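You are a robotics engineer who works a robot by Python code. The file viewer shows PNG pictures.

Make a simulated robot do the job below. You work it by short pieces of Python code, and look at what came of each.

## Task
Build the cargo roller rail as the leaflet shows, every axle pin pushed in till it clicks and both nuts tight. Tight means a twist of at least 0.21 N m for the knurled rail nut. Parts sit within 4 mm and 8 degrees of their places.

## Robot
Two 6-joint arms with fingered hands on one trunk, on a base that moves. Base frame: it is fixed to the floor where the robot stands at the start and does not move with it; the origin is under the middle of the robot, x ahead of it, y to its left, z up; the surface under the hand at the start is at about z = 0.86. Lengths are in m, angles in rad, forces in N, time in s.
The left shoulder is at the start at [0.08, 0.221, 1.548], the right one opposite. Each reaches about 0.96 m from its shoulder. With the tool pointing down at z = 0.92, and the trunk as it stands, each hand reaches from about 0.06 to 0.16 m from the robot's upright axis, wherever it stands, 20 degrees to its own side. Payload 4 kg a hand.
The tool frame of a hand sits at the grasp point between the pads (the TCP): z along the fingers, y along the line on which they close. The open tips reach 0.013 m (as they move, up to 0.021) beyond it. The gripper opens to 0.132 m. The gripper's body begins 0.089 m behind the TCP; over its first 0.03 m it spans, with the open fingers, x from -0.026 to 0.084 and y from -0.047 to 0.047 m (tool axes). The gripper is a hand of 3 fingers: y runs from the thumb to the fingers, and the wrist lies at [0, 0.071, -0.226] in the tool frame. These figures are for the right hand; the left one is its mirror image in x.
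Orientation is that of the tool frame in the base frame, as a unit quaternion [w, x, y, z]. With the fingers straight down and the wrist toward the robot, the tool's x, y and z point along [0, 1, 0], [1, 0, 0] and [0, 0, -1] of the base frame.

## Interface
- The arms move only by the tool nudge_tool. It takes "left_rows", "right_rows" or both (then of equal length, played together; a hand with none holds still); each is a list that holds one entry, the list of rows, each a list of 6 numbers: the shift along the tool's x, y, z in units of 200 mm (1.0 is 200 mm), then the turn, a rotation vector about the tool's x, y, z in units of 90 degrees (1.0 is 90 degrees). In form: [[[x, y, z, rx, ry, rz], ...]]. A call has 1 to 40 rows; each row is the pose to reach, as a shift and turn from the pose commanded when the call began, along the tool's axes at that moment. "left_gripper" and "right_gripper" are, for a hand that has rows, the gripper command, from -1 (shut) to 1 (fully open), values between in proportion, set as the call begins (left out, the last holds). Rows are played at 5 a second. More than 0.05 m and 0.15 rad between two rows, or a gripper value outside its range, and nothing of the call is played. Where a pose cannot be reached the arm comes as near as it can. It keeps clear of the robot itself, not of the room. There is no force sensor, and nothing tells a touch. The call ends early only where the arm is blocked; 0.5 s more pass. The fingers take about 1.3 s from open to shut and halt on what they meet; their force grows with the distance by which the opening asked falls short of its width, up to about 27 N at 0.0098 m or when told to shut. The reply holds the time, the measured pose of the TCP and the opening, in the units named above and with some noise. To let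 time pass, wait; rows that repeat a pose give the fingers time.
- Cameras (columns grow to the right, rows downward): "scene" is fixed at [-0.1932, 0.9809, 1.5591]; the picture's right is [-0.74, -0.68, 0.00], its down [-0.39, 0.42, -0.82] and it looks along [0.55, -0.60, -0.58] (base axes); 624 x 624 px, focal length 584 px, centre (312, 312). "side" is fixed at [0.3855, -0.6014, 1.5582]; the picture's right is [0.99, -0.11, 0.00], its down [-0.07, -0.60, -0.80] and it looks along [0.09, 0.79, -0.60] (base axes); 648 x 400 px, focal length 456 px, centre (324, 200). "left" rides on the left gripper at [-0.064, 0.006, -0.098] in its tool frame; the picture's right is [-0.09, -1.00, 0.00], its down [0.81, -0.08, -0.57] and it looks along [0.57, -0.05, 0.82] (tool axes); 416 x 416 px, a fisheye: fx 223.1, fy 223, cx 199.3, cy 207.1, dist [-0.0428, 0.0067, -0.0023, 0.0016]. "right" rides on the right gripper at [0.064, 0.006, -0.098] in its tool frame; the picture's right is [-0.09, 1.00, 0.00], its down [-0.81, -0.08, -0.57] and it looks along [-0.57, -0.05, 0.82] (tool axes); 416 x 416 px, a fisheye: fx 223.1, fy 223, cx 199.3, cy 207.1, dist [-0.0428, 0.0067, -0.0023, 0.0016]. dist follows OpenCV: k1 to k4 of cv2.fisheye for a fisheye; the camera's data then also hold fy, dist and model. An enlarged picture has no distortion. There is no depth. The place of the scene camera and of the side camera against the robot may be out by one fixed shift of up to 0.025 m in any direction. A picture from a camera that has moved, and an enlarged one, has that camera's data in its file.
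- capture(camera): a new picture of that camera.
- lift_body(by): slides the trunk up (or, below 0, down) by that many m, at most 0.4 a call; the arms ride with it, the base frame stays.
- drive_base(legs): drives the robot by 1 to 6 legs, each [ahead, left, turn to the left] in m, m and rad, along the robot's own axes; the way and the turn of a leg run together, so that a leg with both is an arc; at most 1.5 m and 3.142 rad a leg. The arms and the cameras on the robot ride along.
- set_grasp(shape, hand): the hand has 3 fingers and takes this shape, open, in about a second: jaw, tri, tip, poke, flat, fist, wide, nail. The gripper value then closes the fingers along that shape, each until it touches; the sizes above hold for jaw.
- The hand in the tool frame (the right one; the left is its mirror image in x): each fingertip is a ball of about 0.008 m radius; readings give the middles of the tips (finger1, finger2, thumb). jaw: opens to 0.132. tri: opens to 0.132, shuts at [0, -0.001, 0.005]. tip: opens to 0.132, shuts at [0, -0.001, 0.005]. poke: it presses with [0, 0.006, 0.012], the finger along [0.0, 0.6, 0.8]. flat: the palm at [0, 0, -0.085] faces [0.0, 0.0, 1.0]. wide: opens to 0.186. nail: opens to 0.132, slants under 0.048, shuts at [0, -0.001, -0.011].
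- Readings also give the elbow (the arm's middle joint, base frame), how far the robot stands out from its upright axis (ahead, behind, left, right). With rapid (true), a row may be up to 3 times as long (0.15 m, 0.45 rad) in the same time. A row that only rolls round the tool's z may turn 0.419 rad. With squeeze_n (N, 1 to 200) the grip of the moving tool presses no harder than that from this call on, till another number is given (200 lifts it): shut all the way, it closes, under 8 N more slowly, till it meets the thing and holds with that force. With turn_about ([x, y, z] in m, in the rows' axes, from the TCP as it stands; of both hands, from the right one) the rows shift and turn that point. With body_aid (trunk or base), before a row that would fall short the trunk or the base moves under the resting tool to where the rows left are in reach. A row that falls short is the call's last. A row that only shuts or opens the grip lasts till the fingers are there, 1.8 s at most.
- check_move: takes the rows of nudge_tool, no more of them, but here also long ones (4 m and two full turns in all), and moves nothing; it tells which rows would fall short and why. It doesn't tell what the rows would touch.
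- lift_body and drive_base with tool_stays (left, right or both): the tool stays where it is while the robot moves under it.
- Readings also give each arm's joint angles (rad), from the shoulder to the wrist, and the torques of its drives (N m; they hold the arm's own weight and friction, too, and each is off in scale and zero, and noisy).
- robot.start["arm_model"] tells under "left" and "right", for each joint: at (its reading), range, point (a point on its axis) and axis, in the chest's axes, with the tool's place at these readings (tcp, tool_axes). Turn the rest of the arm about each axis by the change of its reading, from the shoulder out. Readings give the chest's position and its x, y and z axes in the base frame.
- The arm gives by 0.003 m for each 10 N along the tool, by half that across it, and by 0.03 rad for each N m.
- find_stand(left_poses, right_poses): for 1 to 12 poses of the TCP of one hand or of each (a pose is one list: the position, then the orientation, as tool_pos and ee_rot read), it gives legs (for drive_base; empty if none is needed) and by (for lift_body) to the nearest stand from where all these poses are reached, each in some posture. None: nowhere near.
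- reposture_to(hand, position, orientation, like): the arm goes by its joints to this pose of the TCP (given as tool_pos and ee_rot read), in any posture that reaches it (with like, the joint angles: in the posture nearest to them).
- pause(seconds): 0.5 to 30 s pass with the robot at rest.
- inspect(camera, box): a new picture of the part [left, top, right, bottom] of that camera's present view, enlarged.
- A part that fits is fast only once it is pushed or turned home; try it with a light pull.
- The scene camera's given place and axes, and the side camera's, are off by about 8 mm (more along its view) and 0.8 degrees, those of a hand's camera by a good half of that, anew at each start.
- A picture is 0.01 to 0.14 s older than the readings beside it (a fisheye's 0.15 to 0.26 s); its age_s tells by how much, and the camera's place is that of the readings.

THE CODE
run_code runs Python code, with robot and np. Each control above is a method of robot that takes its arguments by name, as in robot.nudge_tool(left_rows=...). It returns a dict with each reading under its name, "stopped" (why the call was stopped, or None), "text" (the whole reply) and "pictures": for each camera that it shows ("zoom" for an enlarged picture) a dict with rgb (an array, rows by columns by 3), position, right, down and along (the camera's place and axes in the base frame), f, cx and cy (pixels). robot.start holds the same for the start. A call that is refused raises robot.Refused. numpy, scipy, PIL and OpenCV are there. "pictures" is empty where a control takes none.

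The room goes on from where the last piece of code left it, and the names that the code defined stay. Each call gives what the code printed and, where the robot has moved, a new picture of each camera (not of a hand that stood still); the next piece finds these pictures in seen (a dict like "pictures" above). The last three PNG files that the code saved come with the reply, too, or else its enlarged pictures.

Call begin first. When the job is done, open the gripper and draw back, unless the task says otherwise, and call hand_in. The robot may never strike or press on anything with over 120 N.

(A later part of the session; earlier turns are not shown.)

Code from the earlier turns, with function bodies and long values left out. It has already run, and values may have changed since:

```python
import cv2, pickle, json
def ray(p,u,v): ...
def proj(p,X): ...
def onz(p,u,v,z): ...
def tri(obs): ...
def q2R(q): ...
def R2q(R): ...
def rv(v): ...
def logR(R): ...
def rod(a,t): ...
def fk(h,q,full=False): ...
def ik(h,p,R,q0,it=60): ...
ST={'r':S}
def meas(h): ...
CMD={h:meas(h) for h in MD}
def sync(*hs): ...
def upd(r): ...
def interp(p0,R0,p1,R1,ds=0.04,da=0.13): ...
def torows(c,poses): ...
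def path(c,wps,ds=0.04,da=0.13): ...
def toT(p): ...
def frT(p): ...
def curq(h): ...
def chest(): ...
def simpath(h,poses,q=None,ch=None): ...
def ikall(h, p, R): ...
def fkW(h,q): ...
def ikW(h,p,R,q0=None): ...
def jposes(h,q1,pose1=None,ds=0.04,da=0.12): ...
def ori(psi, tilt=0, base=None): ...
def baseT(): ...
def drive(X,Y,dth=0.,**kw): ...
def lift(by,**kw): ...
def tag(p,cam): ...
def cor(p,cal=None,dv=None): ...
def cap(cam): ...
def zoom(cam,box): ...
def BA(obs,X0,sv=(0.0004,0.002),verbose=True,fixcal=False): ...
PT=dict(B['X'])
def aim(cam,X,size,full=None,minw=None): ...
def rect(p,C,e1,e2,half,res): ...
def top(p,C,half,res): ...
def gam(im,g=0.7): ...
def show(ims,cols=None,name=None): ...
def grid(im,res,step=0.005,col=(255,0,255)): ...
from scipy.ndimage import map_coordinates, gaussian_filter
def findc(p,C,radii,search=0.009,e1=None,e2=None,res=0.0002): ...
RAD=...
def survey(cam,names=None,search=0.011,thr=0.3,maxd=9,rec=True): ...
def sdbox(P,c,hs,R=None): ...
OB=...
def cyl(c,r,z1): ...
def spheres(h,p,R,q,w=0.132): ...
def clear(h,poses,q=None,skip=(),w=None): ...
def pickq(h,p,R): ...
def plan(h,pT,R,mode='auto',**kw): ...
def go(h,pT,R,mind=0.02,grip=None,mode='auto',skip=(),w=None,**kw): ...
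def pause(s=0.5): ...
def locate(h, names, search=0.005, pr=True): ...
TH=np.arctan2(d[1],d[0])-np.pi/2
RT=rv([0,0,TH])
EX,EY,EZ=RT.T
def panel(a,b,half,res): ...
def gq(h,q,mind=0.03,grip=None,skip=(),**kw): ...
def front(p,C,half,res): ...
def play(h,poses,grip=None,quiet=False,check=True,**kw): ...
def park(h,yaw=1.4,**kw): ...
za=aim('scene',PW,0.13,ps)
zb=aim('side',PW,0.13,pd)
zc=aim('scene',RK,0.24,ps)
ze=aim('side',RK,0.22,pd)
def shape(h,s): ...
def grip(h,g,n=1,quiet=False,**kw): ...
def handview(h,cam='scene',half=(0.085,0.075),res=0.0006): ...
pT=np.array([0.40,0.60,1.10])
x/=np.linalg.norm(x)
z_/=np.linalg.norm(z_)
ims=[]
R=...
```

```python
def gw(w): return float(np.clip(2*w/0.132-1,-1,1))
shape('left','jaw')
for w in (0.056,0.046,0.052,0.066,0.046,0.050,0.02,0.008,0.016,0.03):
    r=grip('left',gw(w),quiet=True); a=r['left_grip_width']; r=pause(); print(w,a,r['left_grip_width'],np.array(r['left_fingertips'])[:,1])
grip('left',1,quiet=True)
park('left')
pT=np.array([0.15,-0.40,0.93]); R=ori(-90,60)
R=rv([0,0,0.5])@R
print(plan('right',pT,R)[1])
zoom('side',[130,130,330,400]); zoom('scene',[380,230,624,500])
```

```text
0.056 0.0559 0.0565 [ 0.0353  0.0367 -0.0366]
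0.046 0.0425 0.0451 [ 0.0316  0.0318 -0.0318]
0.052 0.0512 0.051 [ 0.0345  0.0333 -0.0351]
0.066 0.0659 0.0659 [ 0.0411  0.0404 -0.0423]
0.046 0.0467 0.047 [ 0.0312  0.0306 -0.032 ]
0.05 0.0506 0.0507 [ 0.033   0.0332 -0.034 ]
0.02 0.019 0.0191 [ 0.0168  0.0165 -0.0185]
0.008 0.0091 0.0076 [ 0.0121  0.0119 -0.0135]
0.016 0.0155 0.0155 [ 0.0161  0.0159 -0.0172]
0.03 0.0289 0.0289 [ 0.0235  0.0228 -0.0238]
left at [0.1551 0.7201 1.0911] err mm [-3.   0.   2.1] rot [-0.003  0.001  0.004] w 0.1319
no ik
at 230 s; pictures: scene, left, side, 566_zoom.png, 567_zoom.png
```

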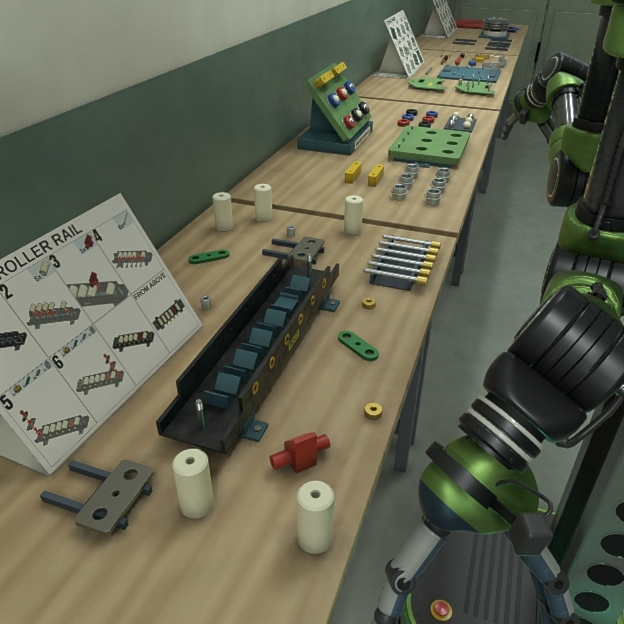

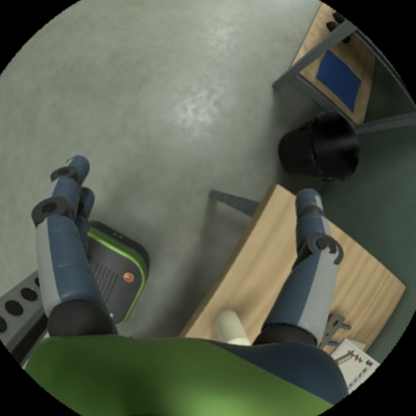

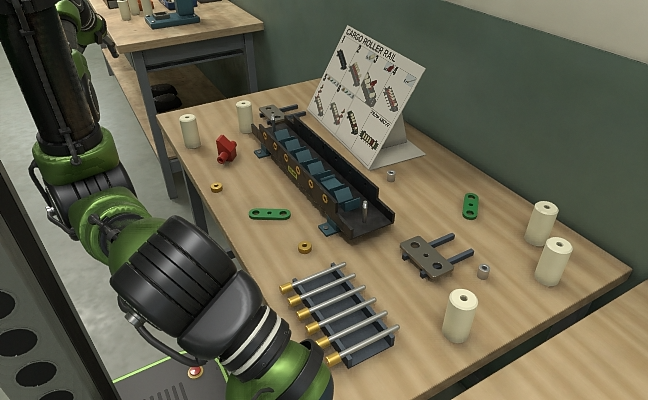

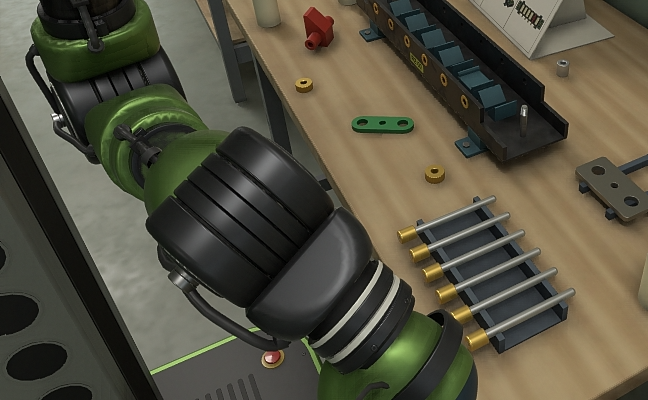

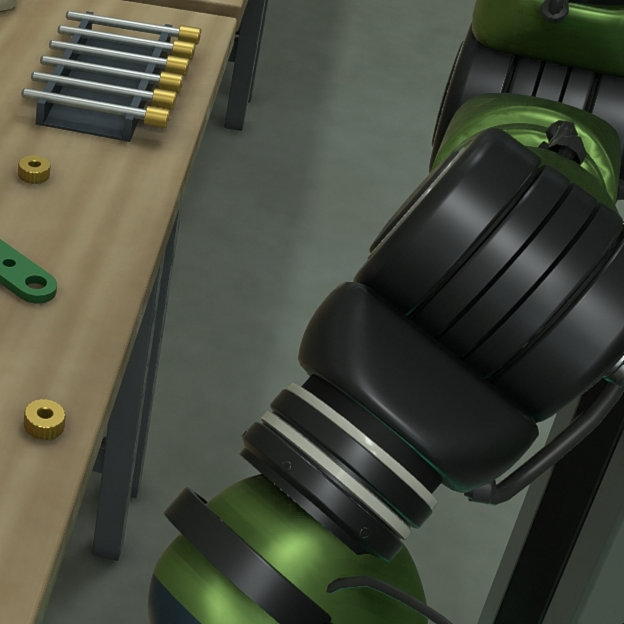

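```python
ZT=0.859
XC=0.5713; ZA=0.9313; YS=[0.3541-0.068*k for k in range(6)]
OB['rail']=lambda P:np.minimum(sdbox(P,[XC,0.184,0.91],[0.0595,0.215,0.04]),np.minimum(sdbox(P,[XC,0.184,0.89],[0.058,0.28,0.03]),sdbox(P,[XC,0.184,0.91],[0.005,0.25,0.04])))
OB['rack']=lambda P:sdbox(P,[0.398,-0.236,0.876],[0.074,0.106,0.018])
OB['pawl']=lambda P:sdbox(P,[0.415,0.4105,0.89],[0.048,0.02,0.035],rv([0,0,0.835]))
for n in PT:
    if n[:3]=='rol': OB[n]=cyl(toT(PT[n]),0.023,0.954)
    if n[:2]=='sp': OB[n]=cyl(toT(PT[n]),0.011,0.885)
    if n[:3]=='nut': OB[n]=cyl(toT(PT[n]),0.015,0.873)
class stand:
    def __init__(s,X,Y,z=1.548,dth=0): s.c=frT([X+0.004,Y,z]); s.A=rv([0,0,TH+dth])
    def __enter__(s):
        s.old=ST['r']; r=dict(s.old); r['chest position']=s.c; r['chest axes']=s.A.T; ST['r']=r
    def __exit__(s,*a): ST['r']=s.old
def test(h,pT,R,skip=(),w=0.06):
    o=[q for q in ikW(h,frT(pT),R) if q[4]<0]
    if not o: return None
    q=o[0]; c=clear(h,[(frT(pT),R)],q,skip=tuple(skip),w=w); return c['d'][:2],c['d'][-1],c['marg'],q.round(2).tolist()
def Rz(a): return rv([0,0,np.radians(a)])
def rollpick(h,al,pitch=10): return Rz(al)@ori(-90 if h=='right' else 90,90-pitch)
for X,Y,z in ((0.0,0.083,1.45),(0.05,0.1,1.42),(0.08,0.05,1.40)):
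    with stand(X,Y,z):
        print('stand',X,Y,z)
        for n,als in (('rollerC',(-30,0)),('rollerE',(-30,-10)),('rollerD',(-20,0))):
            for al in als: print(n,al,test('right',np.r_[toT(PT[n])[:2],0.91],rollpick('right',al),skip=[n]))
        for k in (2,3,5): print('slot',k+1,test('right',[XC,YS[k],0.95],ori(-90,-10),skip=['rail']),test('right',[XC,YS[k],1.03],ori(-90,-10),skip=['rail']))
```

```text
stand 0.0 0.083 1.45
rollerC -30 ((-0.01, 'rack'), 15, 1.04, [0.63, -0.11, 1.42, 1.63, -0.8, -0.12])
rollerC 0 ((0.001, 'rack'), 15, 0.47, [0.87, 0.13, 1.15, 1.44, -1.53, -0.17])
rollerE -30 None
rollerE -10 None
rollerD -20 None
rollerD 0 None
slot 3 ((0.075, 'table'), 0, 0.55, [-0.49, 0.66, 1.0, 0.69, -1.46, 2.12]) ((0.155, 'table'), 0, 0.39, [-0.49, 0.68, 1.19, 0.68, -1.62, 2.26])
slot 4 ((0.075, 'table'), 0, 0.43, [-0.39, 0.56, 1.18, 0.7, -1.58, 2.09]) ((0.155, 'table'), 0, 0.27, [-0.39, 0.6, 1.34, 0.71, -1.74, 2.22])
slot 6 ((0.075, 'table'), 0, 0.23, [-0.15, 0.45, 1.36, 0.73, -1.78, 1.96]) ((0.155, 'table'), 0, 0.07, [-0.15, 0.5, 1.51, 0.78, -1.93, 2.11])
stand 0.05 0.1 1.42
rollerC -30 ((-0.01, 'rack'), 15, 0.94, [0.78, -0.21, 1.61, 1.53, -0.95, -0.01])
rollerC 0 ((0.001, 'rack'), 15, 0.34, [0.99, 0.05, 1.34, 1.41, -1.67, -0.08])
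rollerE -30 ((-0.021, 'rollerC'), 18, 0.8, [0.4, 0.41, 0.84, 1.81, -0.59, -0.26])
rollerE -10 ((-0.055, 'rollerC'), 18, 0.52, [0.54, 0.58, 0.55, 1.66, -1.06, -0.31])
rollerD -20 None
rollerD 0 None
slot 3 ((0.075, 'table'), 0, 0.41, [-0.51, 0.5, 1.36, 0.68, -1.6, 2.26]) ((0.155, 'table'), 0, 0.25, [-0.51, 0.56, 1.5, 0.69, -1.75, 2.38])
slot 4 ((0.075, 'table'), 0, 0.3, [-0.39, 0.42, 1.49, 0.71, -1.71, 2.2]) ((0.155, 'table'), 0, 0.15, [-0.39, 0.49, 1.62, 0.74, -1.86, 2.34])
slot 6 ((0.075, 'table'), 0, 0.1, [-0.13, 0.32, 1.63, 0.77, -1.91, 2.05]) None
stand 0.08 0.05 1.4
rollerC -30 ((-0.01, 'rack'), 15, 0.77, [0.72, -0.37, 1.79, 1.51, -0.89, 0.03])
rollerC 0 ((0.001, 'rack'), 15, 0.33, [0.99, -0.12, 1.58, 1.42, -1.68, -0.01])
rollerE -30 ((-0.021, 'rollerC'), 18, 1.14, [0.32, 0.22, 1.18, 1.6, -0.5, 0.01])
rollerE -10 ((-0.055, 'rollerC'), 18, 1.0, [0.49, 0.32, 1.04, 1.54, -1.0, -0.05])
rollerD -20 ((0.004, 'plate2'), 18, 0.86, [0.18, 0.42, 0.89, 1.74, -0.54, -0.17])
rollerD 0 ((0.003, 'rollerC'), 19, 0.63, [0.33, 0.55, 0.66, 1.63, -1.02, -0.22])
slot 3 ((0.075, 'table'), 0, 0.43, [-0.61, 0.51, 1.39, 0.65, -1.58, 2.37]) ((0.155, 'table'), 0, 0.28, [-0.61, 0.59, 1.52, 0.66, -1.73, 2.49])
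slot 4 ((0.075, 'table'), 0, 0.32, [-0.51, 0.42, 1.55, 0.68, -1.69, 2.32]) ((0.131, 'rack'), 22, 0.17, [-0.51, 0.5, 1.67, 0.71, -1.84, 2.45])
slot 6 ((0.075, 'table'), 0, 0.12, [-0.25, 0.29, 1.75, 0.76, -1.89, 2.19]) None
at 230 s; pictures: none, as the robot has not moved
```

```python
for X,Y,z in ((0.0,0.0,1.45),(0.08,0.05,1.42)):
    with stand(X,Y,z):
        print('stand',X,Y,z)
        for n,als in (('rollerC',(-15,0,10)),('rollerE',(-30,-10)),('rollerD',(-30,-15))):
            for al in als: print(n,al,test('right',np.r_[toT(PT[n])[:2],0.913],rollpick('right',al,20),skip=[n,'rollerC']+(['rollerE'] if n=='rollerD' else [])))
        for k in (2,3,5): print('slot',k+1,test('right',[XC,YS[k],0.95],ori(90,20),skip=['rail']),test('right',[XC,YS[k],1.06],ori(90,20),skip=['rail']))
for X,Y,z in ((0.0,0.083,1.45),(-0.05,0.15,1.42),(-0.1,0.2,1.45)):
    with stand(X,Y,z):
        print('stand',X,Y,z)
        for n,als in (('rollerA',(20,45,70)),('rollerB',(0,-10))):
            for al in als: print(n,al,test('left',np.r_[toT(PT[n])[:2],0.913],rollpick('left',al,12),skip=[n,'rollerA']))
        for k in (0,1): print('slot',k+1,test('left',[XC,YS[k],0.95],ori(90,-12),skip=['rail']),test('left',[XC,YS[k],1.03],ori(90,-12),skip=['rail']))
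```

```text
stand 0.0 0.0 1.45
rollerC -15 ((0.014, 'rack'), 15, 0.97, [0.57, -0.17, 1.6, 1.34, -1.02, 0.23])
rollerC 0 ((0.021, 'rack'), 15, 0.62, [0.69, -0.05, 1.49, 1.32, -1.39, 0.14])
rollerC 10 ((0.033, 'rack'), 15, 0.41, [0.74, 0.04, 1.38, 1.3, -1.6, 0.07])
rollerE -30 ((0.023, 'sp2'), 15, 0.66, [0.19, 0.52, 0.7, 1.74, -0.38, -0.06])
rollerE -10 ((0.033, 'sp2'), 15, 0.47, [0.33, 0.63, 0.5, 1.6, -0.84, -0.13])
rollerD -30 None
rollerD -15 None
slot 3 ((0.074, 'table'), 0, 0.27, [-0.89, 0.98, 0.36, -0.66, -1.74, -0.54]) None
slot 4 ((0.074, 'table'), 0, 0.1, [-0.82, 0.67, 0.95, -0.73, -1.91, -0.77]) None
slot 6 ((0.074, 'table'), 0, 0.09, [-0.64, 0.38, 1.43, -0.79, -1.92, -1.05]) None
stand 0.08 0.05 1.42
rollerC -15 ((0.014, 'rack'), 15, 0.67, [0.88, -0.26, 1.77, 1.31, -1.34, 0.23])
rollerC 0 ((0.021, 'rack'), 15, 0.33, [0.96, -0.12, 1.64, 1.3, -1.67, 0.16])
rollerC 10 ((0.033, 'rack'), 15, 0.15, [0.98, -0.02, 1.54, 1.27, -1.86, 0.1])
rollerE -30 ((0.023, 'sp2'), 15, 1.18, [0.33, 0.24, 1.22, 1.24, -0.54, 0.46])
rollerE -10 ((0.033, 'sp2'), 15, 0.99, [0.48, 0.33, 1.09, 1.35, -1.02, 0.22])
rollerD -30 ((0.033, 'table'), 1, 0.91, [0.11, 0.42, 0.95, 1.32, -0.31, 0.41])
rollerD -15 ((0.033, 'table'), 1, 0.88, [0.22, 0.44, 0.92, 1.41, -0.67, 0.23])
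slot 3 None None
slot 4 None None
slot 6 None None
stand 0.0 0.083 1.45
rollerA 20 ((0.033, 'table'), 0, 0.29, [1.41, -0.36, 1.66, 1.36, -1.71, -0.16])
rollerA 45 ((0.033, 'table'), 0, 0.59, [1.11, -0.57, 1.78, 1.6, -1.01, -0.18])
rollerA 70 ((0.022, 'pawl'), 15, 0.41, [0.35, -0.58, 1.79, -2.45, -0.25, -2.09])
rollerB 0 ((0.022, 'rail'), 5, 0.4, [0.94, 0.05, 1.28, 1.39, -1.61, -0.11])
rollerB -10 ((0.028, 'rail'), 2, 0.22, [0.96, 0.16, 1.14, 1.34, -1.79, -0.18])
slot 1 None None
slot 2 ((0.075, 'table'), 1, 0.04, [0.1, 0.46, 1.33, 0.74, -1.96, 1.78]) None
stand -0.05 0.15 1.42
rollerA 20 ((0.033, 'table'), 0, 0.62, [1.06, -0.5, 1.85, 1.44, -1.39, -0.07])
rollerA 45 ((0.033, 'table'), 0, 0.52, [0.47, -0.63, 1.91, 1.85, -0.4, -0.24])
rollerA 70 ((0.022, 'pawl'), 15, 0.16, [-0.12, -0.5, 1.84, -1.61, -0.62, -2.84])
rollerB 0 ((0.022, 'rail'), 5, 0.6, [0.72, -0.02, 1.45, 1.43, -1.41, 0.02])
rollerB -10 ((0.028, 'rail'), 2, 0.39, [0.76, 0.08, 1.33, 1.4, -1.62, -0.03])
slot 1 ((0.075, 'table'), 1, 0.06, [0.09, 0.62, 1.15, 0.74, -1.94, 1.77]) None
slot 2 ((0.075, 'table'), 1, 0.13, [-0.02, 0.61, 1.16, 0.74, -1.87, 1.87]) None
stand -0.1 0.2 1.45
rollerA 20 ((0.033, 'table'), 0, 0.66, [0.65, -0.49, 1.74, 1.58, -0.99, -0.13])
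rollerA 45 None
rollerA 70 ((0.022, 'pawl'), 15, 0.2, [-0.3, -0.33, 1.64, -1.59, -0.8, -2.81])
rollerB 0 ((0.022, 'rail'), 5, 0.79, [0.53, 0.04, 1.29, 1.48, -1.21, -0.06])
rollerB -10 ((0.028, 'rail'), 2, 0.57, [0.59, 0.13, 1.18, 1.44, -1.44, -0.11])
slot 1 ((0.075, 'table'), 1, 0.3, [0.01, 0.82, 0.71, 0.7, -1.7, 1.67]) ((0.138, 'pawl'), 0, 0.12, [0.01, 0.81, 0.96, 0.74, -1.89, 1.84])
slot 2 ((0.075, 'table'), 1, 0.38, [-0.1, 0.83, 0.68, 0.72, -1.62, 1.74]) ((0.155, 'table'), 1, 0.2, [-0.1, 0.82, 0.94, 0.74, -1.81, 1.91])
at 230 s; pictures: none, as the robot has not moved
```

```python
for X,Y,z in ((0.06,0.05,1.56),(0.03,0.05,1.56),(0.03,0.0,1.56)):
    with stand(X,Y,z):
        print('stand',X,Y,z)
        for k in (2,3,5): print('slot',k+1,test('right',[XC,YS[k],0.935],ori(-90,-18),skip=['rail']),test('right',[XC,YS[k],1.01],ori(-90,-18),skip=['rail']))
for X,Y,z in ((0.0,0.2,1.56),(0.0,0.25,1.56)):
    with stand(X,Y,z):
        print('stand',X,Y,z)
        for k in (0,1): print('slot',k+1,test('left',[XC,YS[k],0.935],ori(90,-12),skip=['rail']),test('left',[XC,YS[k],1.01],ori(90,-12),skip=['rail']))
for X,Y,z in ((0.05,0.05,1.42),(0.05,0.05,1.38)):
    with stand(X,Y,z):
        print('stand',X,Y,z)
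        for n,als in (('rollerC',(5,)),('rollerE',(-10,)),('rollerD',(-15,))):
            for al in als: print(n,al,test('right',np.r_[toT(PT[n])[:2],0.913],rollpick('right',al,18),skip=[n,'rollerC']+(['rollerE'] if n=='rollerD' else [])))
```

```text
stand 0.06 0.05 1.56
slot 3 None ((0.134, 'table'), 0, 0.63, [-0.57, 0.64, 0.86, 0.75, -1.38, 2.15])
slot 4 ((0.059, 'table'), 0, 0.69, [-0.46, 0.58, 0.74, 0.78, -1.32, 1.95]) ((0.134, 'table'), 0, 0.49, [-0.46, 0.52, 1.08, 0.75, -1.51, 2.14])
slot 6 ((0.059, 'table'), 0, 0.44, [-0.22, 0.4, 1.04, 0.75, -1.57, 1.86]) ((0.134, 'table'), 0, 0.27, [-0.22, 0.37, 1.31, 0.76, -1.74, 2.02])
stand 0.03 0.05 1.56
slot 3 None ((0.134, 'table'), 0, 0.58, [-0.54, 0.78, 0.62, 0.77, -1.32, 2.06])
slot 4 ((0.059, 'table'), 0, 0.35, [-0.44, 0.77, 0.39, 0.81, -1.22, 1.81]) ((0.134, 'table'), 0, 0.53, [-0.44, 0.62, 0.91, 0.76, -1.48, 2.07])
slot 6 ((0.059, 'table'), 0, 0.48, [-0.21, 0.51, 0.87, 0.75, -1.53, 1.81]) ((0.134, 'table'), 0, 0.3, [-0.21, 0.46, 1.17, 0.76, -1.71, 1.98])
stand 0.03 0.0 1.56
slot 3 None None
slot 4 None ((0.134, 'table'), 0, 0.64, [-0.51, 0.72, 0.72, 0.76, -1.37, 2.07])
slot 6 ((0.059, 'table'), 0, 0.57, [-0.3, 0.56, 0.77, 0.76, -1.44, 1.84]) ((0.134, 'table'), 0, 0.38, [-0.3, 0.5, 1.1, 0.76, -1.63, 2.02])
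stand 0.0 0.2 1.56
slot 1 ((0.06, 'table'), 1, 0.39, [0.01, 0.48, 0.93, 0.7, -1.62, 1.6]) ((0.125, 'pawl'), 0, 0.21, [0.01, 0.44, 1.21, 0.72, -1.8, 1.76])
slot 2 ((0.06, 'table'), 1, 0.48, [-0.12, 0.5, 0.9, 0.72, -1.53, 1.69]) ((0.135, 'table'), 1, 0.29, [-0.12, 0.46, 1.19, 0.73, -1.71, 1.85])
stand 0.0 0.25 1.56
slot 1 ((0.06, 'table'), 1, 0.45, [-0.08, 0.49, 0.92, 0.71, -1.55, 1.66]) ((0.125, 'pawl'), 0, 0.27, [-0.08, 0.45, 1.2, 0.73, -1.74, 1.83])
slot 2 ((0.06, 'table'), 1, 0.55, [-0.21, 0.53, 0.85, 0.73, -1.45, 1.74]) ((0.135, 'table'), 1, 0.36, [-0.21, 0.48, 1.15, 0.73, -1.64, 1.91])
stand 0.05 0.05 1.42
rollerC 5 ((0.023, 'rack'), 15, 0.31, [0.91, -0.02, 1.52, 1.32, -1.7, 0.1])
rollerE -10 ((0.029, 'sp2'), 15, 0.89, [0.45, 0.42, 0.92, 1.43, -0.97, 0.1])
rollerD -15 ((0.033, 'table'), 1, 0.63, [0.21, 0.58, 0.67, 1.6, -0.65, -0.02])
stand 0.05 0.05 1.38
rollerC 5 ((0.023, 'rack'), 15, 0.28, [0.91, -0.03, 1.65, 1.33, -1.73, 0.22])
rollerE -10 ((0.029, 'sp2'), 15, 1.01, [0.45, 0.39, 1.1, 1.34, -1.0, 0.26])
rollerD -15 ((0.033, 'table'), 1, 0.87, [0.21, 0.51, 0.91, 1.38, -0.66, 0.26])
at 230 s; pictures: none, as the robot has not moved
```

```python
drive(0.05,0.05); lift(-0.11)
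def servo(h,pT,R,tol=0.0007,n=4,rtol=0.006,quiet=False,grip=None,ds=0.01,**kw):
    p=frT(pT)
    for i in range(n+1):
        pause(); pm,Rm=meas(h); e=p-pm; er=logR(R@Rm.T)
        if (np.abs(RT.T@e)<tol).all() and np.linalg.norm(er)<rtol or i==n: break
        g=1.0 if i==0 else 0.7
        r=play(h,path(CMD[h],[(CMD[h][0]+g*e,rv(0.6*er)@CMD[h][1])],ds=ds),grip,quiet=True,check=False,**kw)
        if r['stopped']: raise RuntimeError('stopped')
    if not quiet: print('servo',i,'at',toT(pm),'err',(-RT.T@e*1000).round(1),'rot',(-RT.T@er*1000).round(0),'cmd-tgt',(RT.T@(CMD[h][0]-p)*1000).round(1))
def line(h,pT,R=None,ds=0.02,da=0.1,grip=None,quiet=True,**kw):
    R=CMD[h][1] if R is None else R
    r=play(h,path(CMD[h],[(frT(pT),R)],ds,da),grip,quiet,**kw)
    if r['stopped']: raise RuntimeError('stopped')
    return r
def rel(h,dT,dR=None,**kw): return line(h,toT(CMD[h][0])+np.asarray(dT,float),None if dR is None else dR@CMD[h][1],**kw)
go('right',[0.50,-0.27,1.05],ori(-100,40)); pause(1)
locate('right',['plate2','rollerC','sp2','stud2','rollerE','link2','rollerD'])
Rp=rollpick('right',5,18); a=Rz(5)@[1,0,0]; aT=np.array([np.cos(np.radians(5)),np.sin(np.radians(5)),0])
c=np.r_[toT(PT['rollerC'])[:2],0.913]
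print(plan('right',c-0.065*aT+[0,0,0.04],Rp,w=0.07)[1])
```

```text
base [ 0.0523  0.0441 -0.0003] None
chest [0.0303, 0.0658, 1.4387] None
right at [ 0.4983 -0.2718  1.0488] err mm [-1.7 -1.8 -1.2] rot [-0.    -0.001 -0.001] w 0.1318
7 dv [ 1.4  0.  -0.4 -0.3 -1.3  0.4] meas [ 0.4985 -0.2719  1.0488] [-0. -1. -1.] rms 0.36
{'d': (0.036, 'rollerC', 3, 0), 'e': 0.0, 'marg': 0.14, 'jump': 0.24, 'q': array([ 1.07, -0.11,  1.68,  1.32, -1.87,  0.13])}
at 239 s; pictures: scene, right, left, side, 579_zoom.png, 580_zoom.png, 581_zoom.png
```

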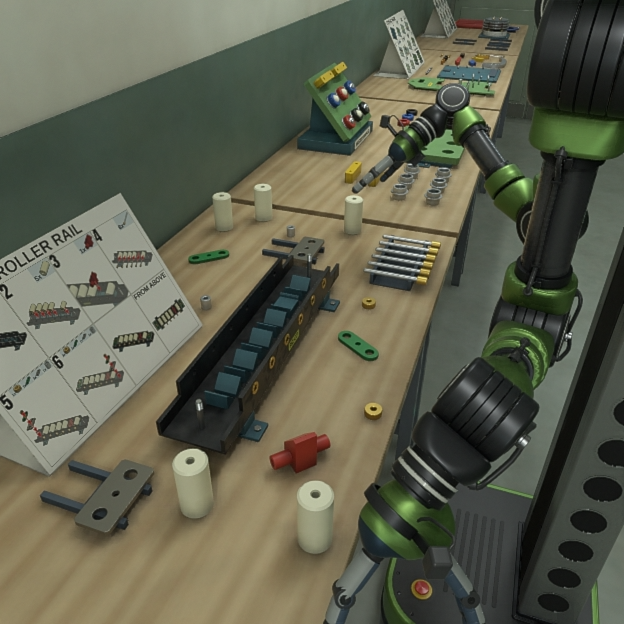

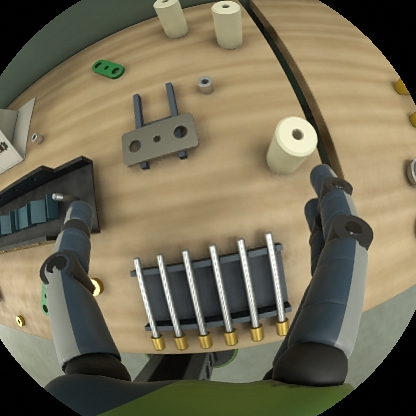

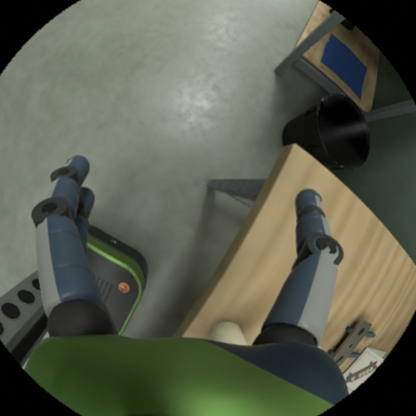

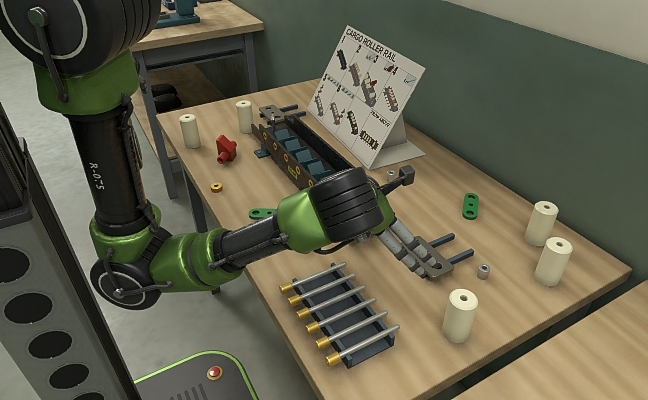

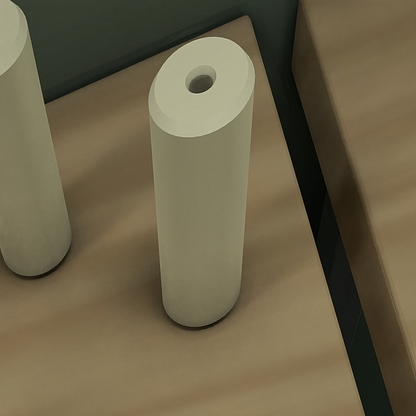

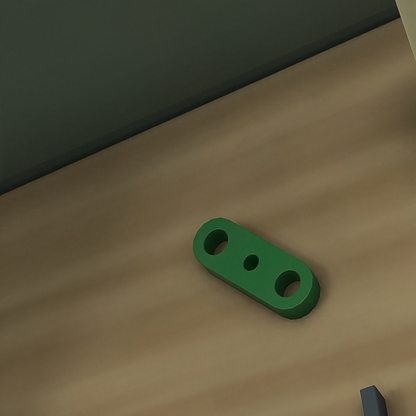

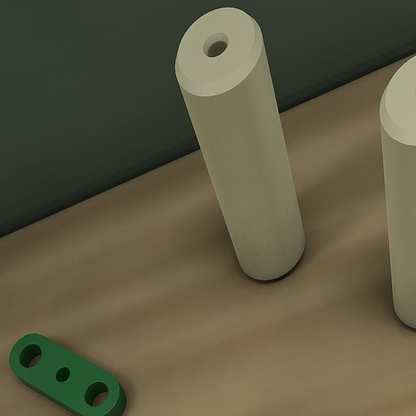

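```python
def circ(C,n,r,k=48):
    n=np.asarray(n,float)/np.linalg.norm(n); a=np.cross(n,[0.3,0.2,0.9]); a/=np.linalg.norm(a); b=np.cross(n,a); t=np.linspace(0,2*np.pi,k,endpoint=False)
    return C+r*(np.cos(t)[:,None]*a+np.sin(t)[:,None]*b)
def cylpts(p,A,Bb,r,k=14):
    d=(Bb-A)/np.linalg.norm(Bb-A); v=A-p['position']; v-=d*(v@d); D=np.linalg.norm(v); v/=D; s=np.cross(d,v); ca=r/D; sa=np.sqrt(1-ca*ca)
    L=np.linspace(A,Bb,k); return np.r_[circ(A,d,r),circ(Bb,d,r),L+r*(sa*s-ca*v),L+r*(-sa*s-ca*v)]
def draw(p,P,col=(255,0,255),im=None):
    im=gam(p['rgb']).copy() if im is None else im
    for u,v in proj(p,np.asarray(P).reshape(-1,3))-0.5:
        if 0<=u<im.shape[1]-1 and 0<=v<im.shape[0]-1: im[int(round(v)),int(round(u))]=col
    return im
def tipsW(h): p,R=meas(h); return p+np.array(ST['r'][h+'_fingertips'])@R.T
def tippts(p,h): return np.concatenate([circ(t,t-p['position'],0.008,36) for t in tipsW(h)])
def rollgrasp(h,n,al,pitch,zg=0.912,off=0.004):
    R=rollpick(h,al,pitch); aT=np.array([np.cos(np.radians(al)),np.sin(np.radians(al)),0])
    c=np.r_[toT(PT[n])[:2],zg]; return c-off*aT-0.0045*(RT.T@R[:,2]),R,aT
def rollapproach(h,n,al,pitch,back=0.06,up=0.035,**kw):
    g,R,aT=rollgrasp(h,n,al,pitch,**kw)
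    go(h,g-back*aT+[0,0,up],R,grip=gw(0.075),w=0.09,mind=0.015)
    ps_=path(CMD[h],[(frT(g-0.02*aT),R),(frT(g),R)],0.012); c=clear(h,ps_,skip=[n]); print(c); assert c['d'][0]>0.008
    play(h,ps_,quiet=True); servo(h,g,R,tol=0.001)
    z=aim(h,PT[n],0.07); f=findc(z,PT[n],RAD['rol'],0.005); print('seen offset',f['score'],(RT.T@(f['X']-PT[n])*1000).round(1))
    C=PT[n]-[0,0,0.04]; z1=aim(h,C,0.13); z2=aim('side' if h=='right' else 'scene',C,0.14)
    show([draw(z,np.r_[tippts(z,h),cylpts(z,PT[n]-[0,0,0.003],PT[n]-[0,0,0.092],0.023)]) for z in(z1,z2)])
    return g,R,aT
g,Rp,aT=rollapproach('right','rollerC',5,18)
```

```text
right at [ 0.4989 -0.3839  0.9446] err mm [ 4.3 -4.2 -3.8] rot [ 0.006 -0.003  0.001] w 0.0742
{'d': (0.024, 'rack', 6, 15), 'e': 0.0, 'marg': 0.16, 'jump': 0.04, 'q': array([ 0.93, -0.02,  1.47,  1.31, -1.7 ,  0.04])}
servo 4 at [ 0.5544 -0.3749  0.9134] err [ 0.1 -0.4  0. ] rot [ 6. -0. -2.] cmd-tgt [0.3 0.9 0.7]
seen offset 0.8741602301597595 [ 0.4 -0.4  0. ]
at 248 s; pictures: scene, right, side, v0020.png
```

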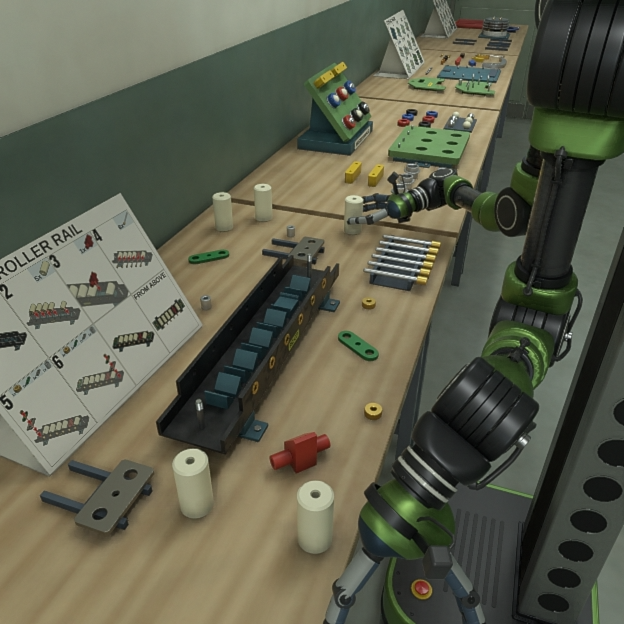

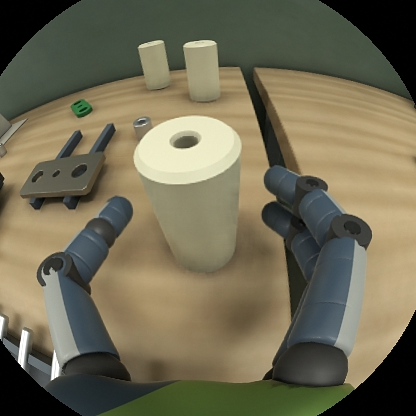

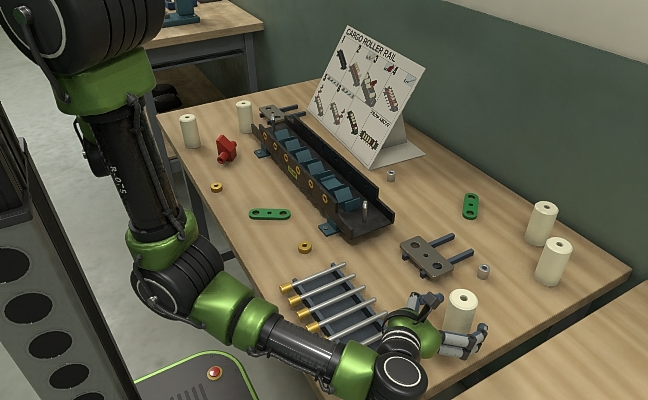

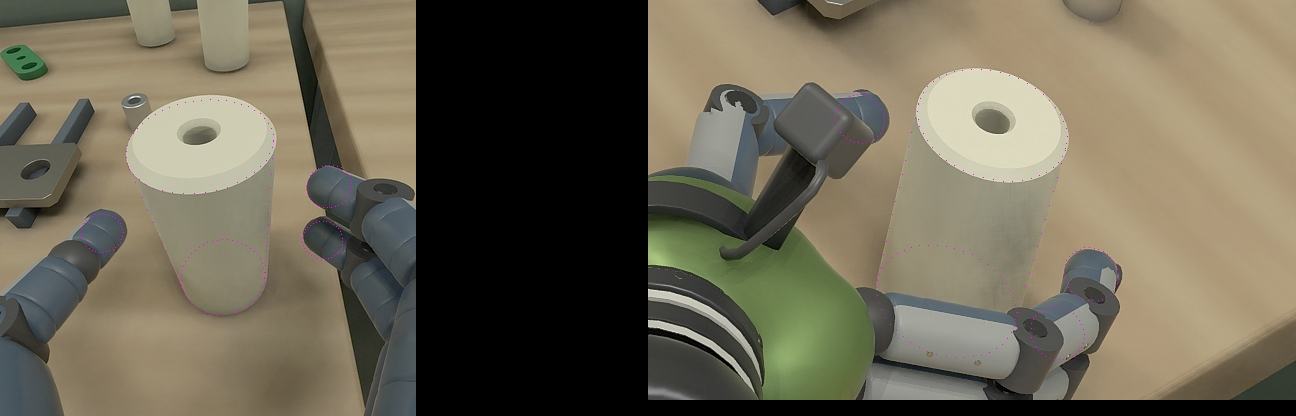

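```python
def close(h,n1=6,n2=16):
    grip(h,-1,squeeze_n=n1); pause(0.5)
    r=grip(h,-1,3,squeeze_n=n2); return r
close('right'); pause()
p,R=meas('right'); z=aim('right',PT['rollerC'],0.07); f=findc(z,PT['rollerC'],RAD['rol'],0.005); print('top moved',(RT.T@(f['X']-PT['rollerC'])*1000).round(1))
HELD=dict(c=R.T@(PT['rollerC']-[0,0,0.0475]-p),d=R.T@[0,0,1.])
del OB['rollerC']
rel('right',[0,0,0.02],ds=0.007); rel('right',[0,0,0.09]); pause(); print(ST['r']['right_grip_width'])
def heldW(h): p,R=meas(h); return p+R@HELD['c'],R@HELD['d']
def showroll(h,cams,C=None,d=None):
    if C is None: C,d=heldW(h)
    zz=[aim(cam,C,0.14) for cam in cams]
    show([draw(z,np.r_[cylpts(z,C-d*0.0445,C+d*0.0445,0.023),circ(C+d*0.0475,d,0.0067),circ(C-d*0.0475,d,0.0067)]) for z in zz if z is not None])
showroll('right',['right','side'])
```

```text
w 0.0427 [[0.0118, 0.0285, 0.0047], [-0.0114, 0.0295, 0.0048], [0.0001, -0.0304, 0.0041]]
w 0.0424 [[0.0118, 0.0285, 0.0047], [-0.0114, 0.0295, 0.0048], [0.0004, -0.0293, 0.0028]]
top moved [-1. -0.  0.]
0.0424
at 255 s; pictures: scene, right, side, v0021.png
```

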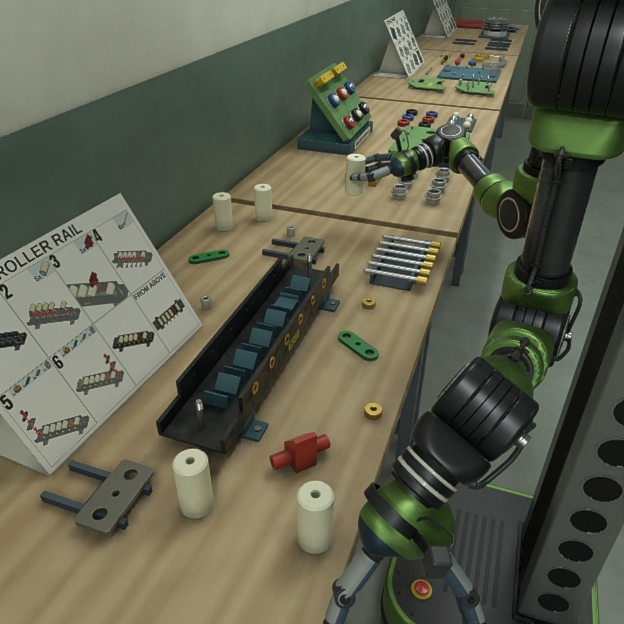

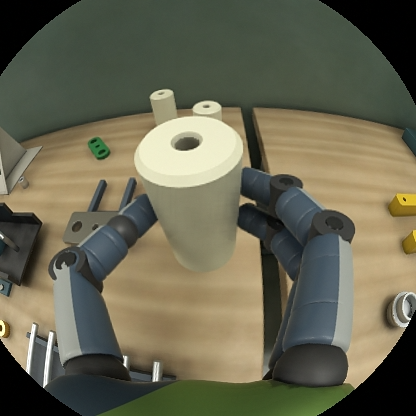

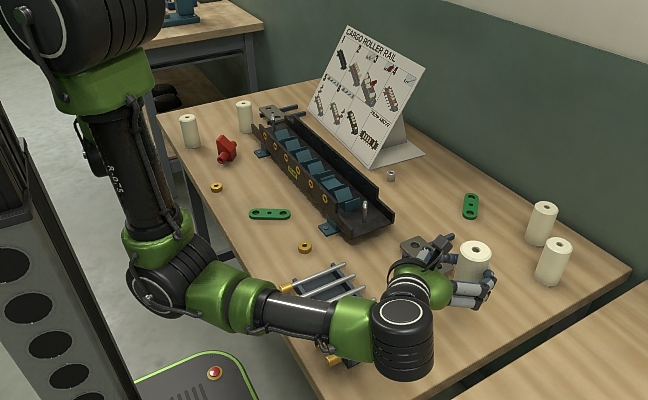

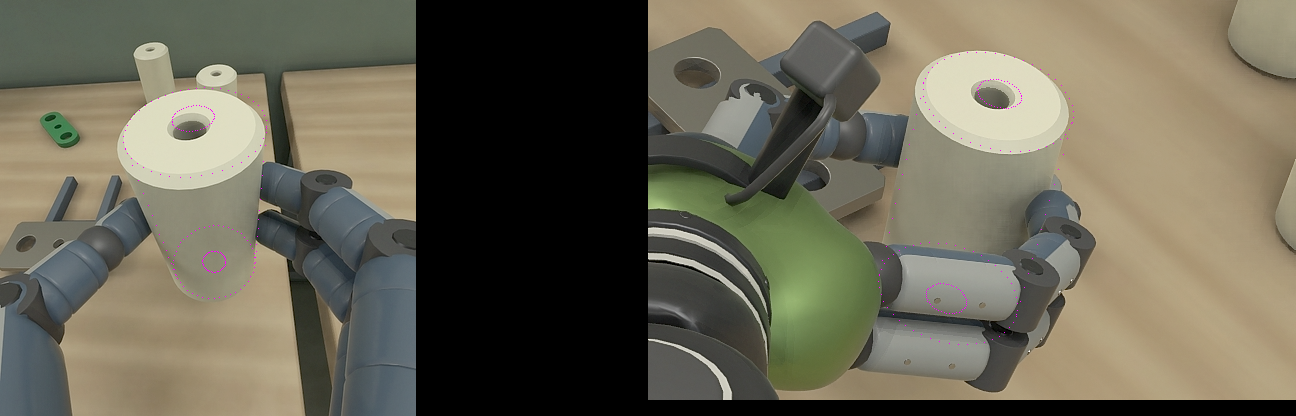

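```python
def prep(p):
    if 'gx' not in p:
        L=gaussian_filter(cv2.cvtColor(gam(p['rgb']),cv2.COLOR_RGB2LAB).astype(np.float32),(1.1,1.1,0)); p['gy'],p['gx']=[np.ascontiguousarray(g) for g in np.gradient(L,axis=(0,1))]
    return p
def samples(model,c,R,p):
    P=[];T=[];o=p['position']
    for m in model:
        if m[0]=='circ':   # centre, normal, radius, only if face is seen (1), always (0), near half only(2)
            C=c+R@m[1]; n=R@m[2]
            if m[4]==1 and n@(o-C)/np.linalg.norm(o-C)<0.12: continue
            Q=circ(C,n,m[3],m[5] if len(m)>5 else 36)
            if m[4]==2 and n@(o-C)<0: Q=Q[((Q-C)*(o-Q)).sum(1)>0]
            P.append(Q);T.append(np.cross(n,Q-C)/m[3])
        elif m[0]=='cyl':
            A=c+R@m[1];Bb=c+R@m[2];r=m[3];k=m[4] if len(m)>4 else 25
            d=(Bb-A)/np.linalg.norm(Bb-A); v=A-o; v-=d*(v@d); D=np.linalg.norm(v)
            if D<1.3*r: continue
            v/=D; s=np.cross(d,v); ca=r/D; sa=np.sqrt(1-ca*ca); L=np.linspace(A,Bb,k)
            P+=[L+r*(sa*s-ca*v),L+r*(-sa*s-ca*v)];T.append(np.tile(d,(2*k,1)))
        else:
            A=c+R@m[1];Bb=c+R@m[2]; k=max(4,int(np.linalg.norm(Bb-A)/0.002))
            if len(m)>3 and max((R@n)@(o-A) for n in m[3])<0: continue
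            P.append(np.linspace(A,Bb,k+2)[1:-1]);T.append(np.tile((Bb-A)/np.linalg.norm(Bb-A),(k,1)))
    return np.concatenate(P),np.concatenate(T)
def refine(pics,model,c,R,rngs=(0.004,0.003,0.002,0.0012,0.0008,0.0005,0.0005),sig=(0.004,0.08),starts=6,jit=(0.0015,0.03),seed=0):
    pics=[prep(p) for p in pics if p is not None]; rg=np.random.default_rng(seed); best=None
    sg=np.array(sig if len(sig)==6 else [sig[0]]*3+[sig[1]]*3,float); c0,R0=np.array(c,float),np.array(R)
    for st in range(starts):
        j=rg.normal(size=6)*np.minimum([jit[0]]*3+[jit[1]]*3,sg)*(st>0); c=c0+RT@j[:3]; R=rv(RT@j[3:])@R0
        for rng in (rngs if st%2==0 else rngs[2:]):
            A=[];b=[];W=[];tot=0;per=[]
            for p in pics:
                P,T=samples(model,c,R,p); uv=proj(p,P); t=proj(p,P+T*1e-4)-uv; t/=np.linalg.norm(t,axis=1)[:,None]+1e-12; n=np.c_[-t[:,1],t[:,0]]
                k=p['f']/max(0.03,(c-p['position'])@p['along']); rp=max(2.0,rng*k); s=np.linspace(-rp,rp,int(rp*4)+1)
                X=(uv[:,0,None]+s*n[:,0,None]-0.5).astype(np.float32);Y=(uv[:,1,None]+s*n[:,1,None]-0.5).astype(np.float32)
                gx=cv2.remap(p['gx'],X,Y,cv2.INTER_LINEAR);gy=cv2.remap(p['gy'],X,Y,cv2.INTER_LINEAR)
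                gn=np.linalg.norm(gx*n[:,0,None,None]+gy*n[:,1,None,None],axis=2); gt=np.linalg.norm(gx*t[:,0,None,None]+gy*t[:,1,None,None],axis=2)
                pk=np.zeros_like(gn,bool); pk[:,1:-1]=(gn[:,1:-1]>=gn[:,:-2])&(gn[:,1:-1]>gn[:,2:])
                g=np.maximum(gn-2*gt,0); q=pk*g*g/(g*g+3.**2)*np.exp(-0.5*(s/rp/0.9)**2); am=q.argmax(1); w=q.max(1)
                i=np.arange(len(am)); a_=np.clip(am,1,len(s)-2); y0,y1,y2=gn[i,a_-1],gn[i,a_],gn[i,a_+1]; off=s[a_]+np.clip(0.5*(y0-y2)/(y0-2*y1+y2-1e-9),-1,1)*(s[1]-s[0])
                J=np.stack([((proj(p,P+1e-5*(RT[:,m] if m<3 else np.cross(RT[:,m-3],P-c)))-uv)*n).sum(1)/1e-5 for m in range(6)],1)
                A.append(J/k);b.append(off/k);W.append(w); per.append((w*np.exp(-0.5*(off/k/0.00025)**2)).mean())
            A=np.concatenate(A);b=np.concatenate(b);W=np.concatenate(W); x=np.zeros(6); cur=np.r_[RT.T@(c-c0),RT.T@logR(R@R0.T)]
            for _ in range(8):
                w=np.sqrt(W/(1+((A@x-b)/(rng/4))**2)**2)/0.0008
                x=np.linalg.lstsq(np.r_[A*w[:,None],np.diag(1/sg)],np.r_[b*w,-cur/sg],rcond=None)[0]
            c=c+RT@x[:3]; R=rv(RT@x[3:])@R
        if best is None or np.mean(per)>best[2]: best=(c,R,np.mean(per),np.round(per,2))
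    return best[0],best[1],best[3]
def over(pics,model,c,R,col=(255,0,255)): return [draw(p,samples(model,c,R,p)[0],col) for p in pics if p is not None]
V=lambda *a:np.array(a,float)
LR=0.0475
M_ROLL=[('cyl',V(-LR+0.004,0,0),V(LR-0.004,0,0),0.023,30)]+[('circ',V(s*LR,0,0),V(s,0,0),r,1) for s in(1,-1) for r in(0.0067,0.0204)]+[('circ',V(s*(LR-0.0026),0,0),V(s,0,0),0.023,2) for s in(1,-1)]
def frame_x(d):
    y=np.cross(EZ,d) if abs(d@EZ)<0.8 else np.cross(EX,d); y/=np.linalg.norm(y); return np.c_[d,y,np.cross(d,y)]
def minrot(a,b):
    v=np.cross(a,b); s=np.linalg.norm(v); return rv(v/max(s,1e-12)*np.arctan2(s,a@b))
def measroll(h,cams):
    C,d=heldW(h); zz=[aim(cam,C,0.13) for cam in cams]; c,R,sc=refine(zz,M_ROLL,C,frame_x(d),starts=10)
    p,Rh=meas(h); HELD['c']=Rh.T@(c-p); HELD['d']=Rh.T@R[:,0]
    print('roller',toT(c),'dir',RT.T@R[:,0],'shift',(RT.T@(c-C)*1000).round(1),sc); show(over(zz,M_ROLL,c,R)); return c,R[:,0]
def rollpose(h,cT,roll=6,Rn=None):
    R=ori(-90 if h=='right' else 90,-15) if Rn is None else Rn
    d=R@HELD['d']; R=minrot(d,EX*np.sign(d@EX))@R
    y=R[:,1]-EX*(R[:,1]@EX); a=np.arctan2(y@EZ,abs(y@EY)); R=rv(EX*np.sign(y@EY)*(-np.radians(roll)-a))@R
    return np.asarray(cT)-toT(R@HELD['c']),R
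lift(0.075)
pT,R=rollpose('right',[XC,YS[2],1.0]); print(pT,RT.T@R)
go('right',[0.53,-0.12,1.09],ori(-90,20),mind=0.05)
go('right',pT+[0,0,0.04],R,mind=0.04); line('right',pT,R); pause(); measroll('right',['scene','side'])
```

```text
chest [0.0292, 0.0646, 1.5117] None
[0.5783 0.2172 1.0084] [[ 0.9505 -0.0012 -0.3108]
 [ 0.0314 -0.9945  0.0997]
 [-0.3093 -0.1045 -0.9452]]
right at [ 0.5322 -0.1198  1.092 ] err mm [2.2 0.2 2. ] rot [ 0.001  0.    -0.005] w 0.0427
right at [0.5829 0.2174 1.051 ] err mm [4.6 0.2 2.6] rot [-0.003  0.004 -0.   ] w 0.0427
roller [0.5763 0.2171 0.9995] dir [ 0.9983 -0.0043  0.0584] shift [ 0.8 -0.6  0.1] [0.4  0.35]
at 264 s; pictures: scene, right, left, side, v0022.png
```

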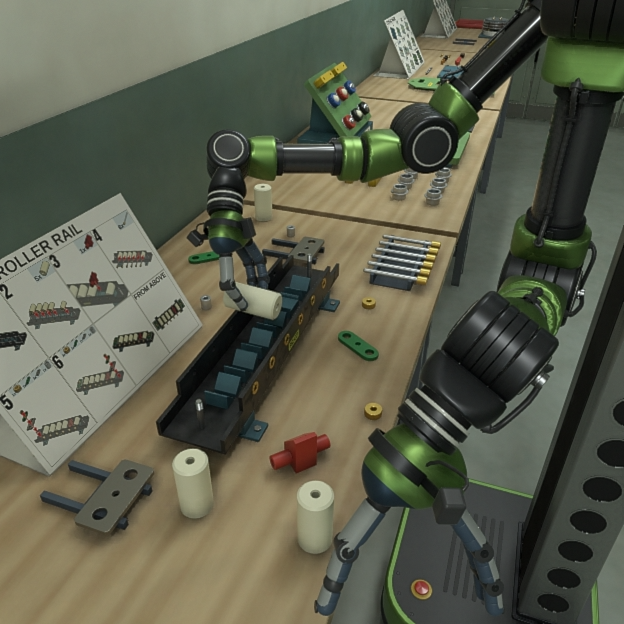

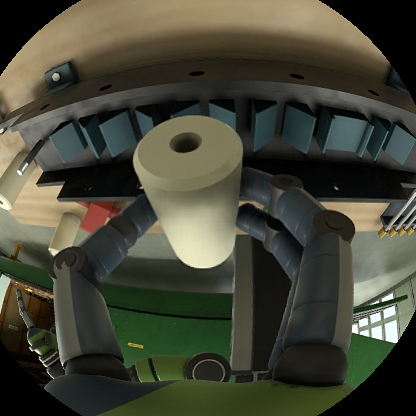

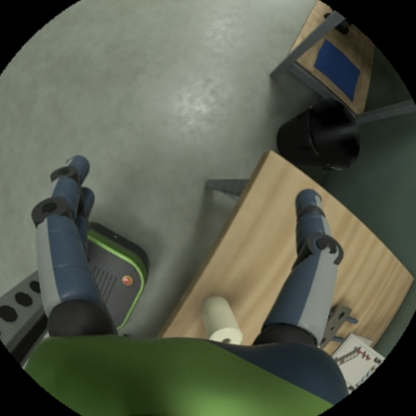

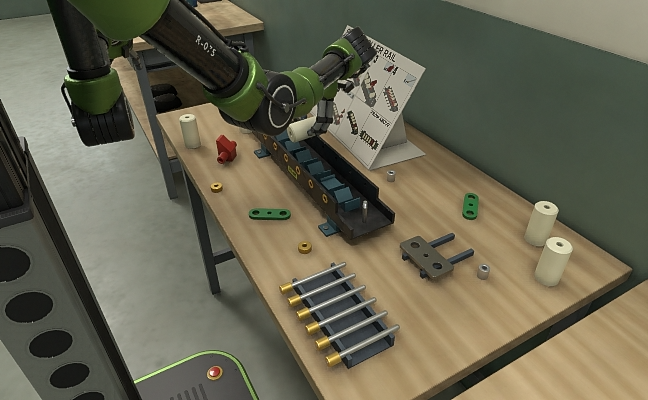

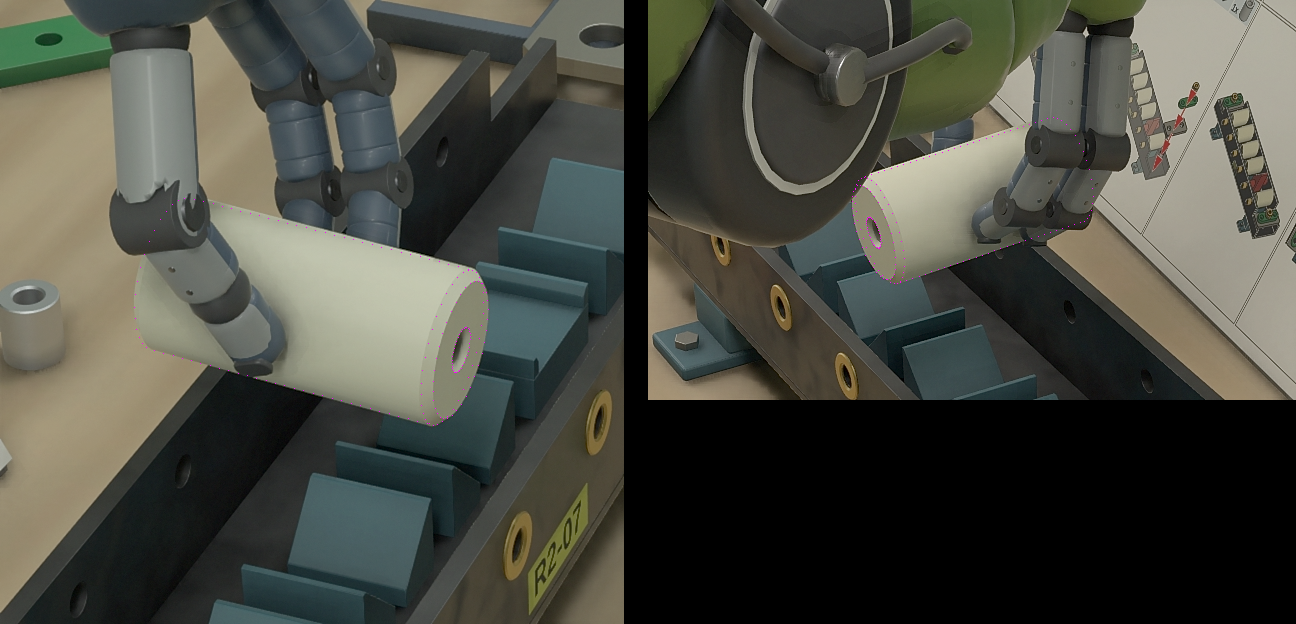

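```python
def rollto(h,cT,cams=('scene','side'),roll=6,tol=0.0008,ms=True):
    pT,R=rollpose(h,cT,roll,CMD[h][1]); off=toT(CMD[h][0]-meas(h)[0])
    line(h,pT+np.clip(off,-.004,.004)*[1,1,0.5],R,ds=0.008); servo(h,pT,R,tol=tol,n=3,rtol=0.01)
    if ms: return measroll(h,cams)
c,d=rollto('right',[XC,YS[2],0.976])
assert abs(toT(c)[0]-XC)<0.0018 and abs(toT(c)[1]-YS[2])<0.003
c,d=rollto('right',[XC,YS[2],0.9338])
```

```text
servo 3 at [0.5761 0.2173 0.9843] err [-1.9 -0.5  0.4] rot [3. 0. 4.] cmd-tgt [-1.7 -0.4  0.3]
roller [0.5708 0.2189 0.9765] dir [0.9998 0.0162 0.0117] shift [1.4 1.3 0.1] [0.37 0.37]
servo 2 at [0.5771 0.2157 0.9421] err [ 0.3 -0.7  0.6] rot [-2.  2. -2.] cmd-tgt [-2.   0.5  0.1]
roller [0.5706 0.2174 0.9346] dir [ 0.9999 -0.012   0.0074] shift [-1.1 -0.   0.2] [0.26 0.21]
at 274 s; pictures: scene, right, side, v0023.png, v0024.png
```

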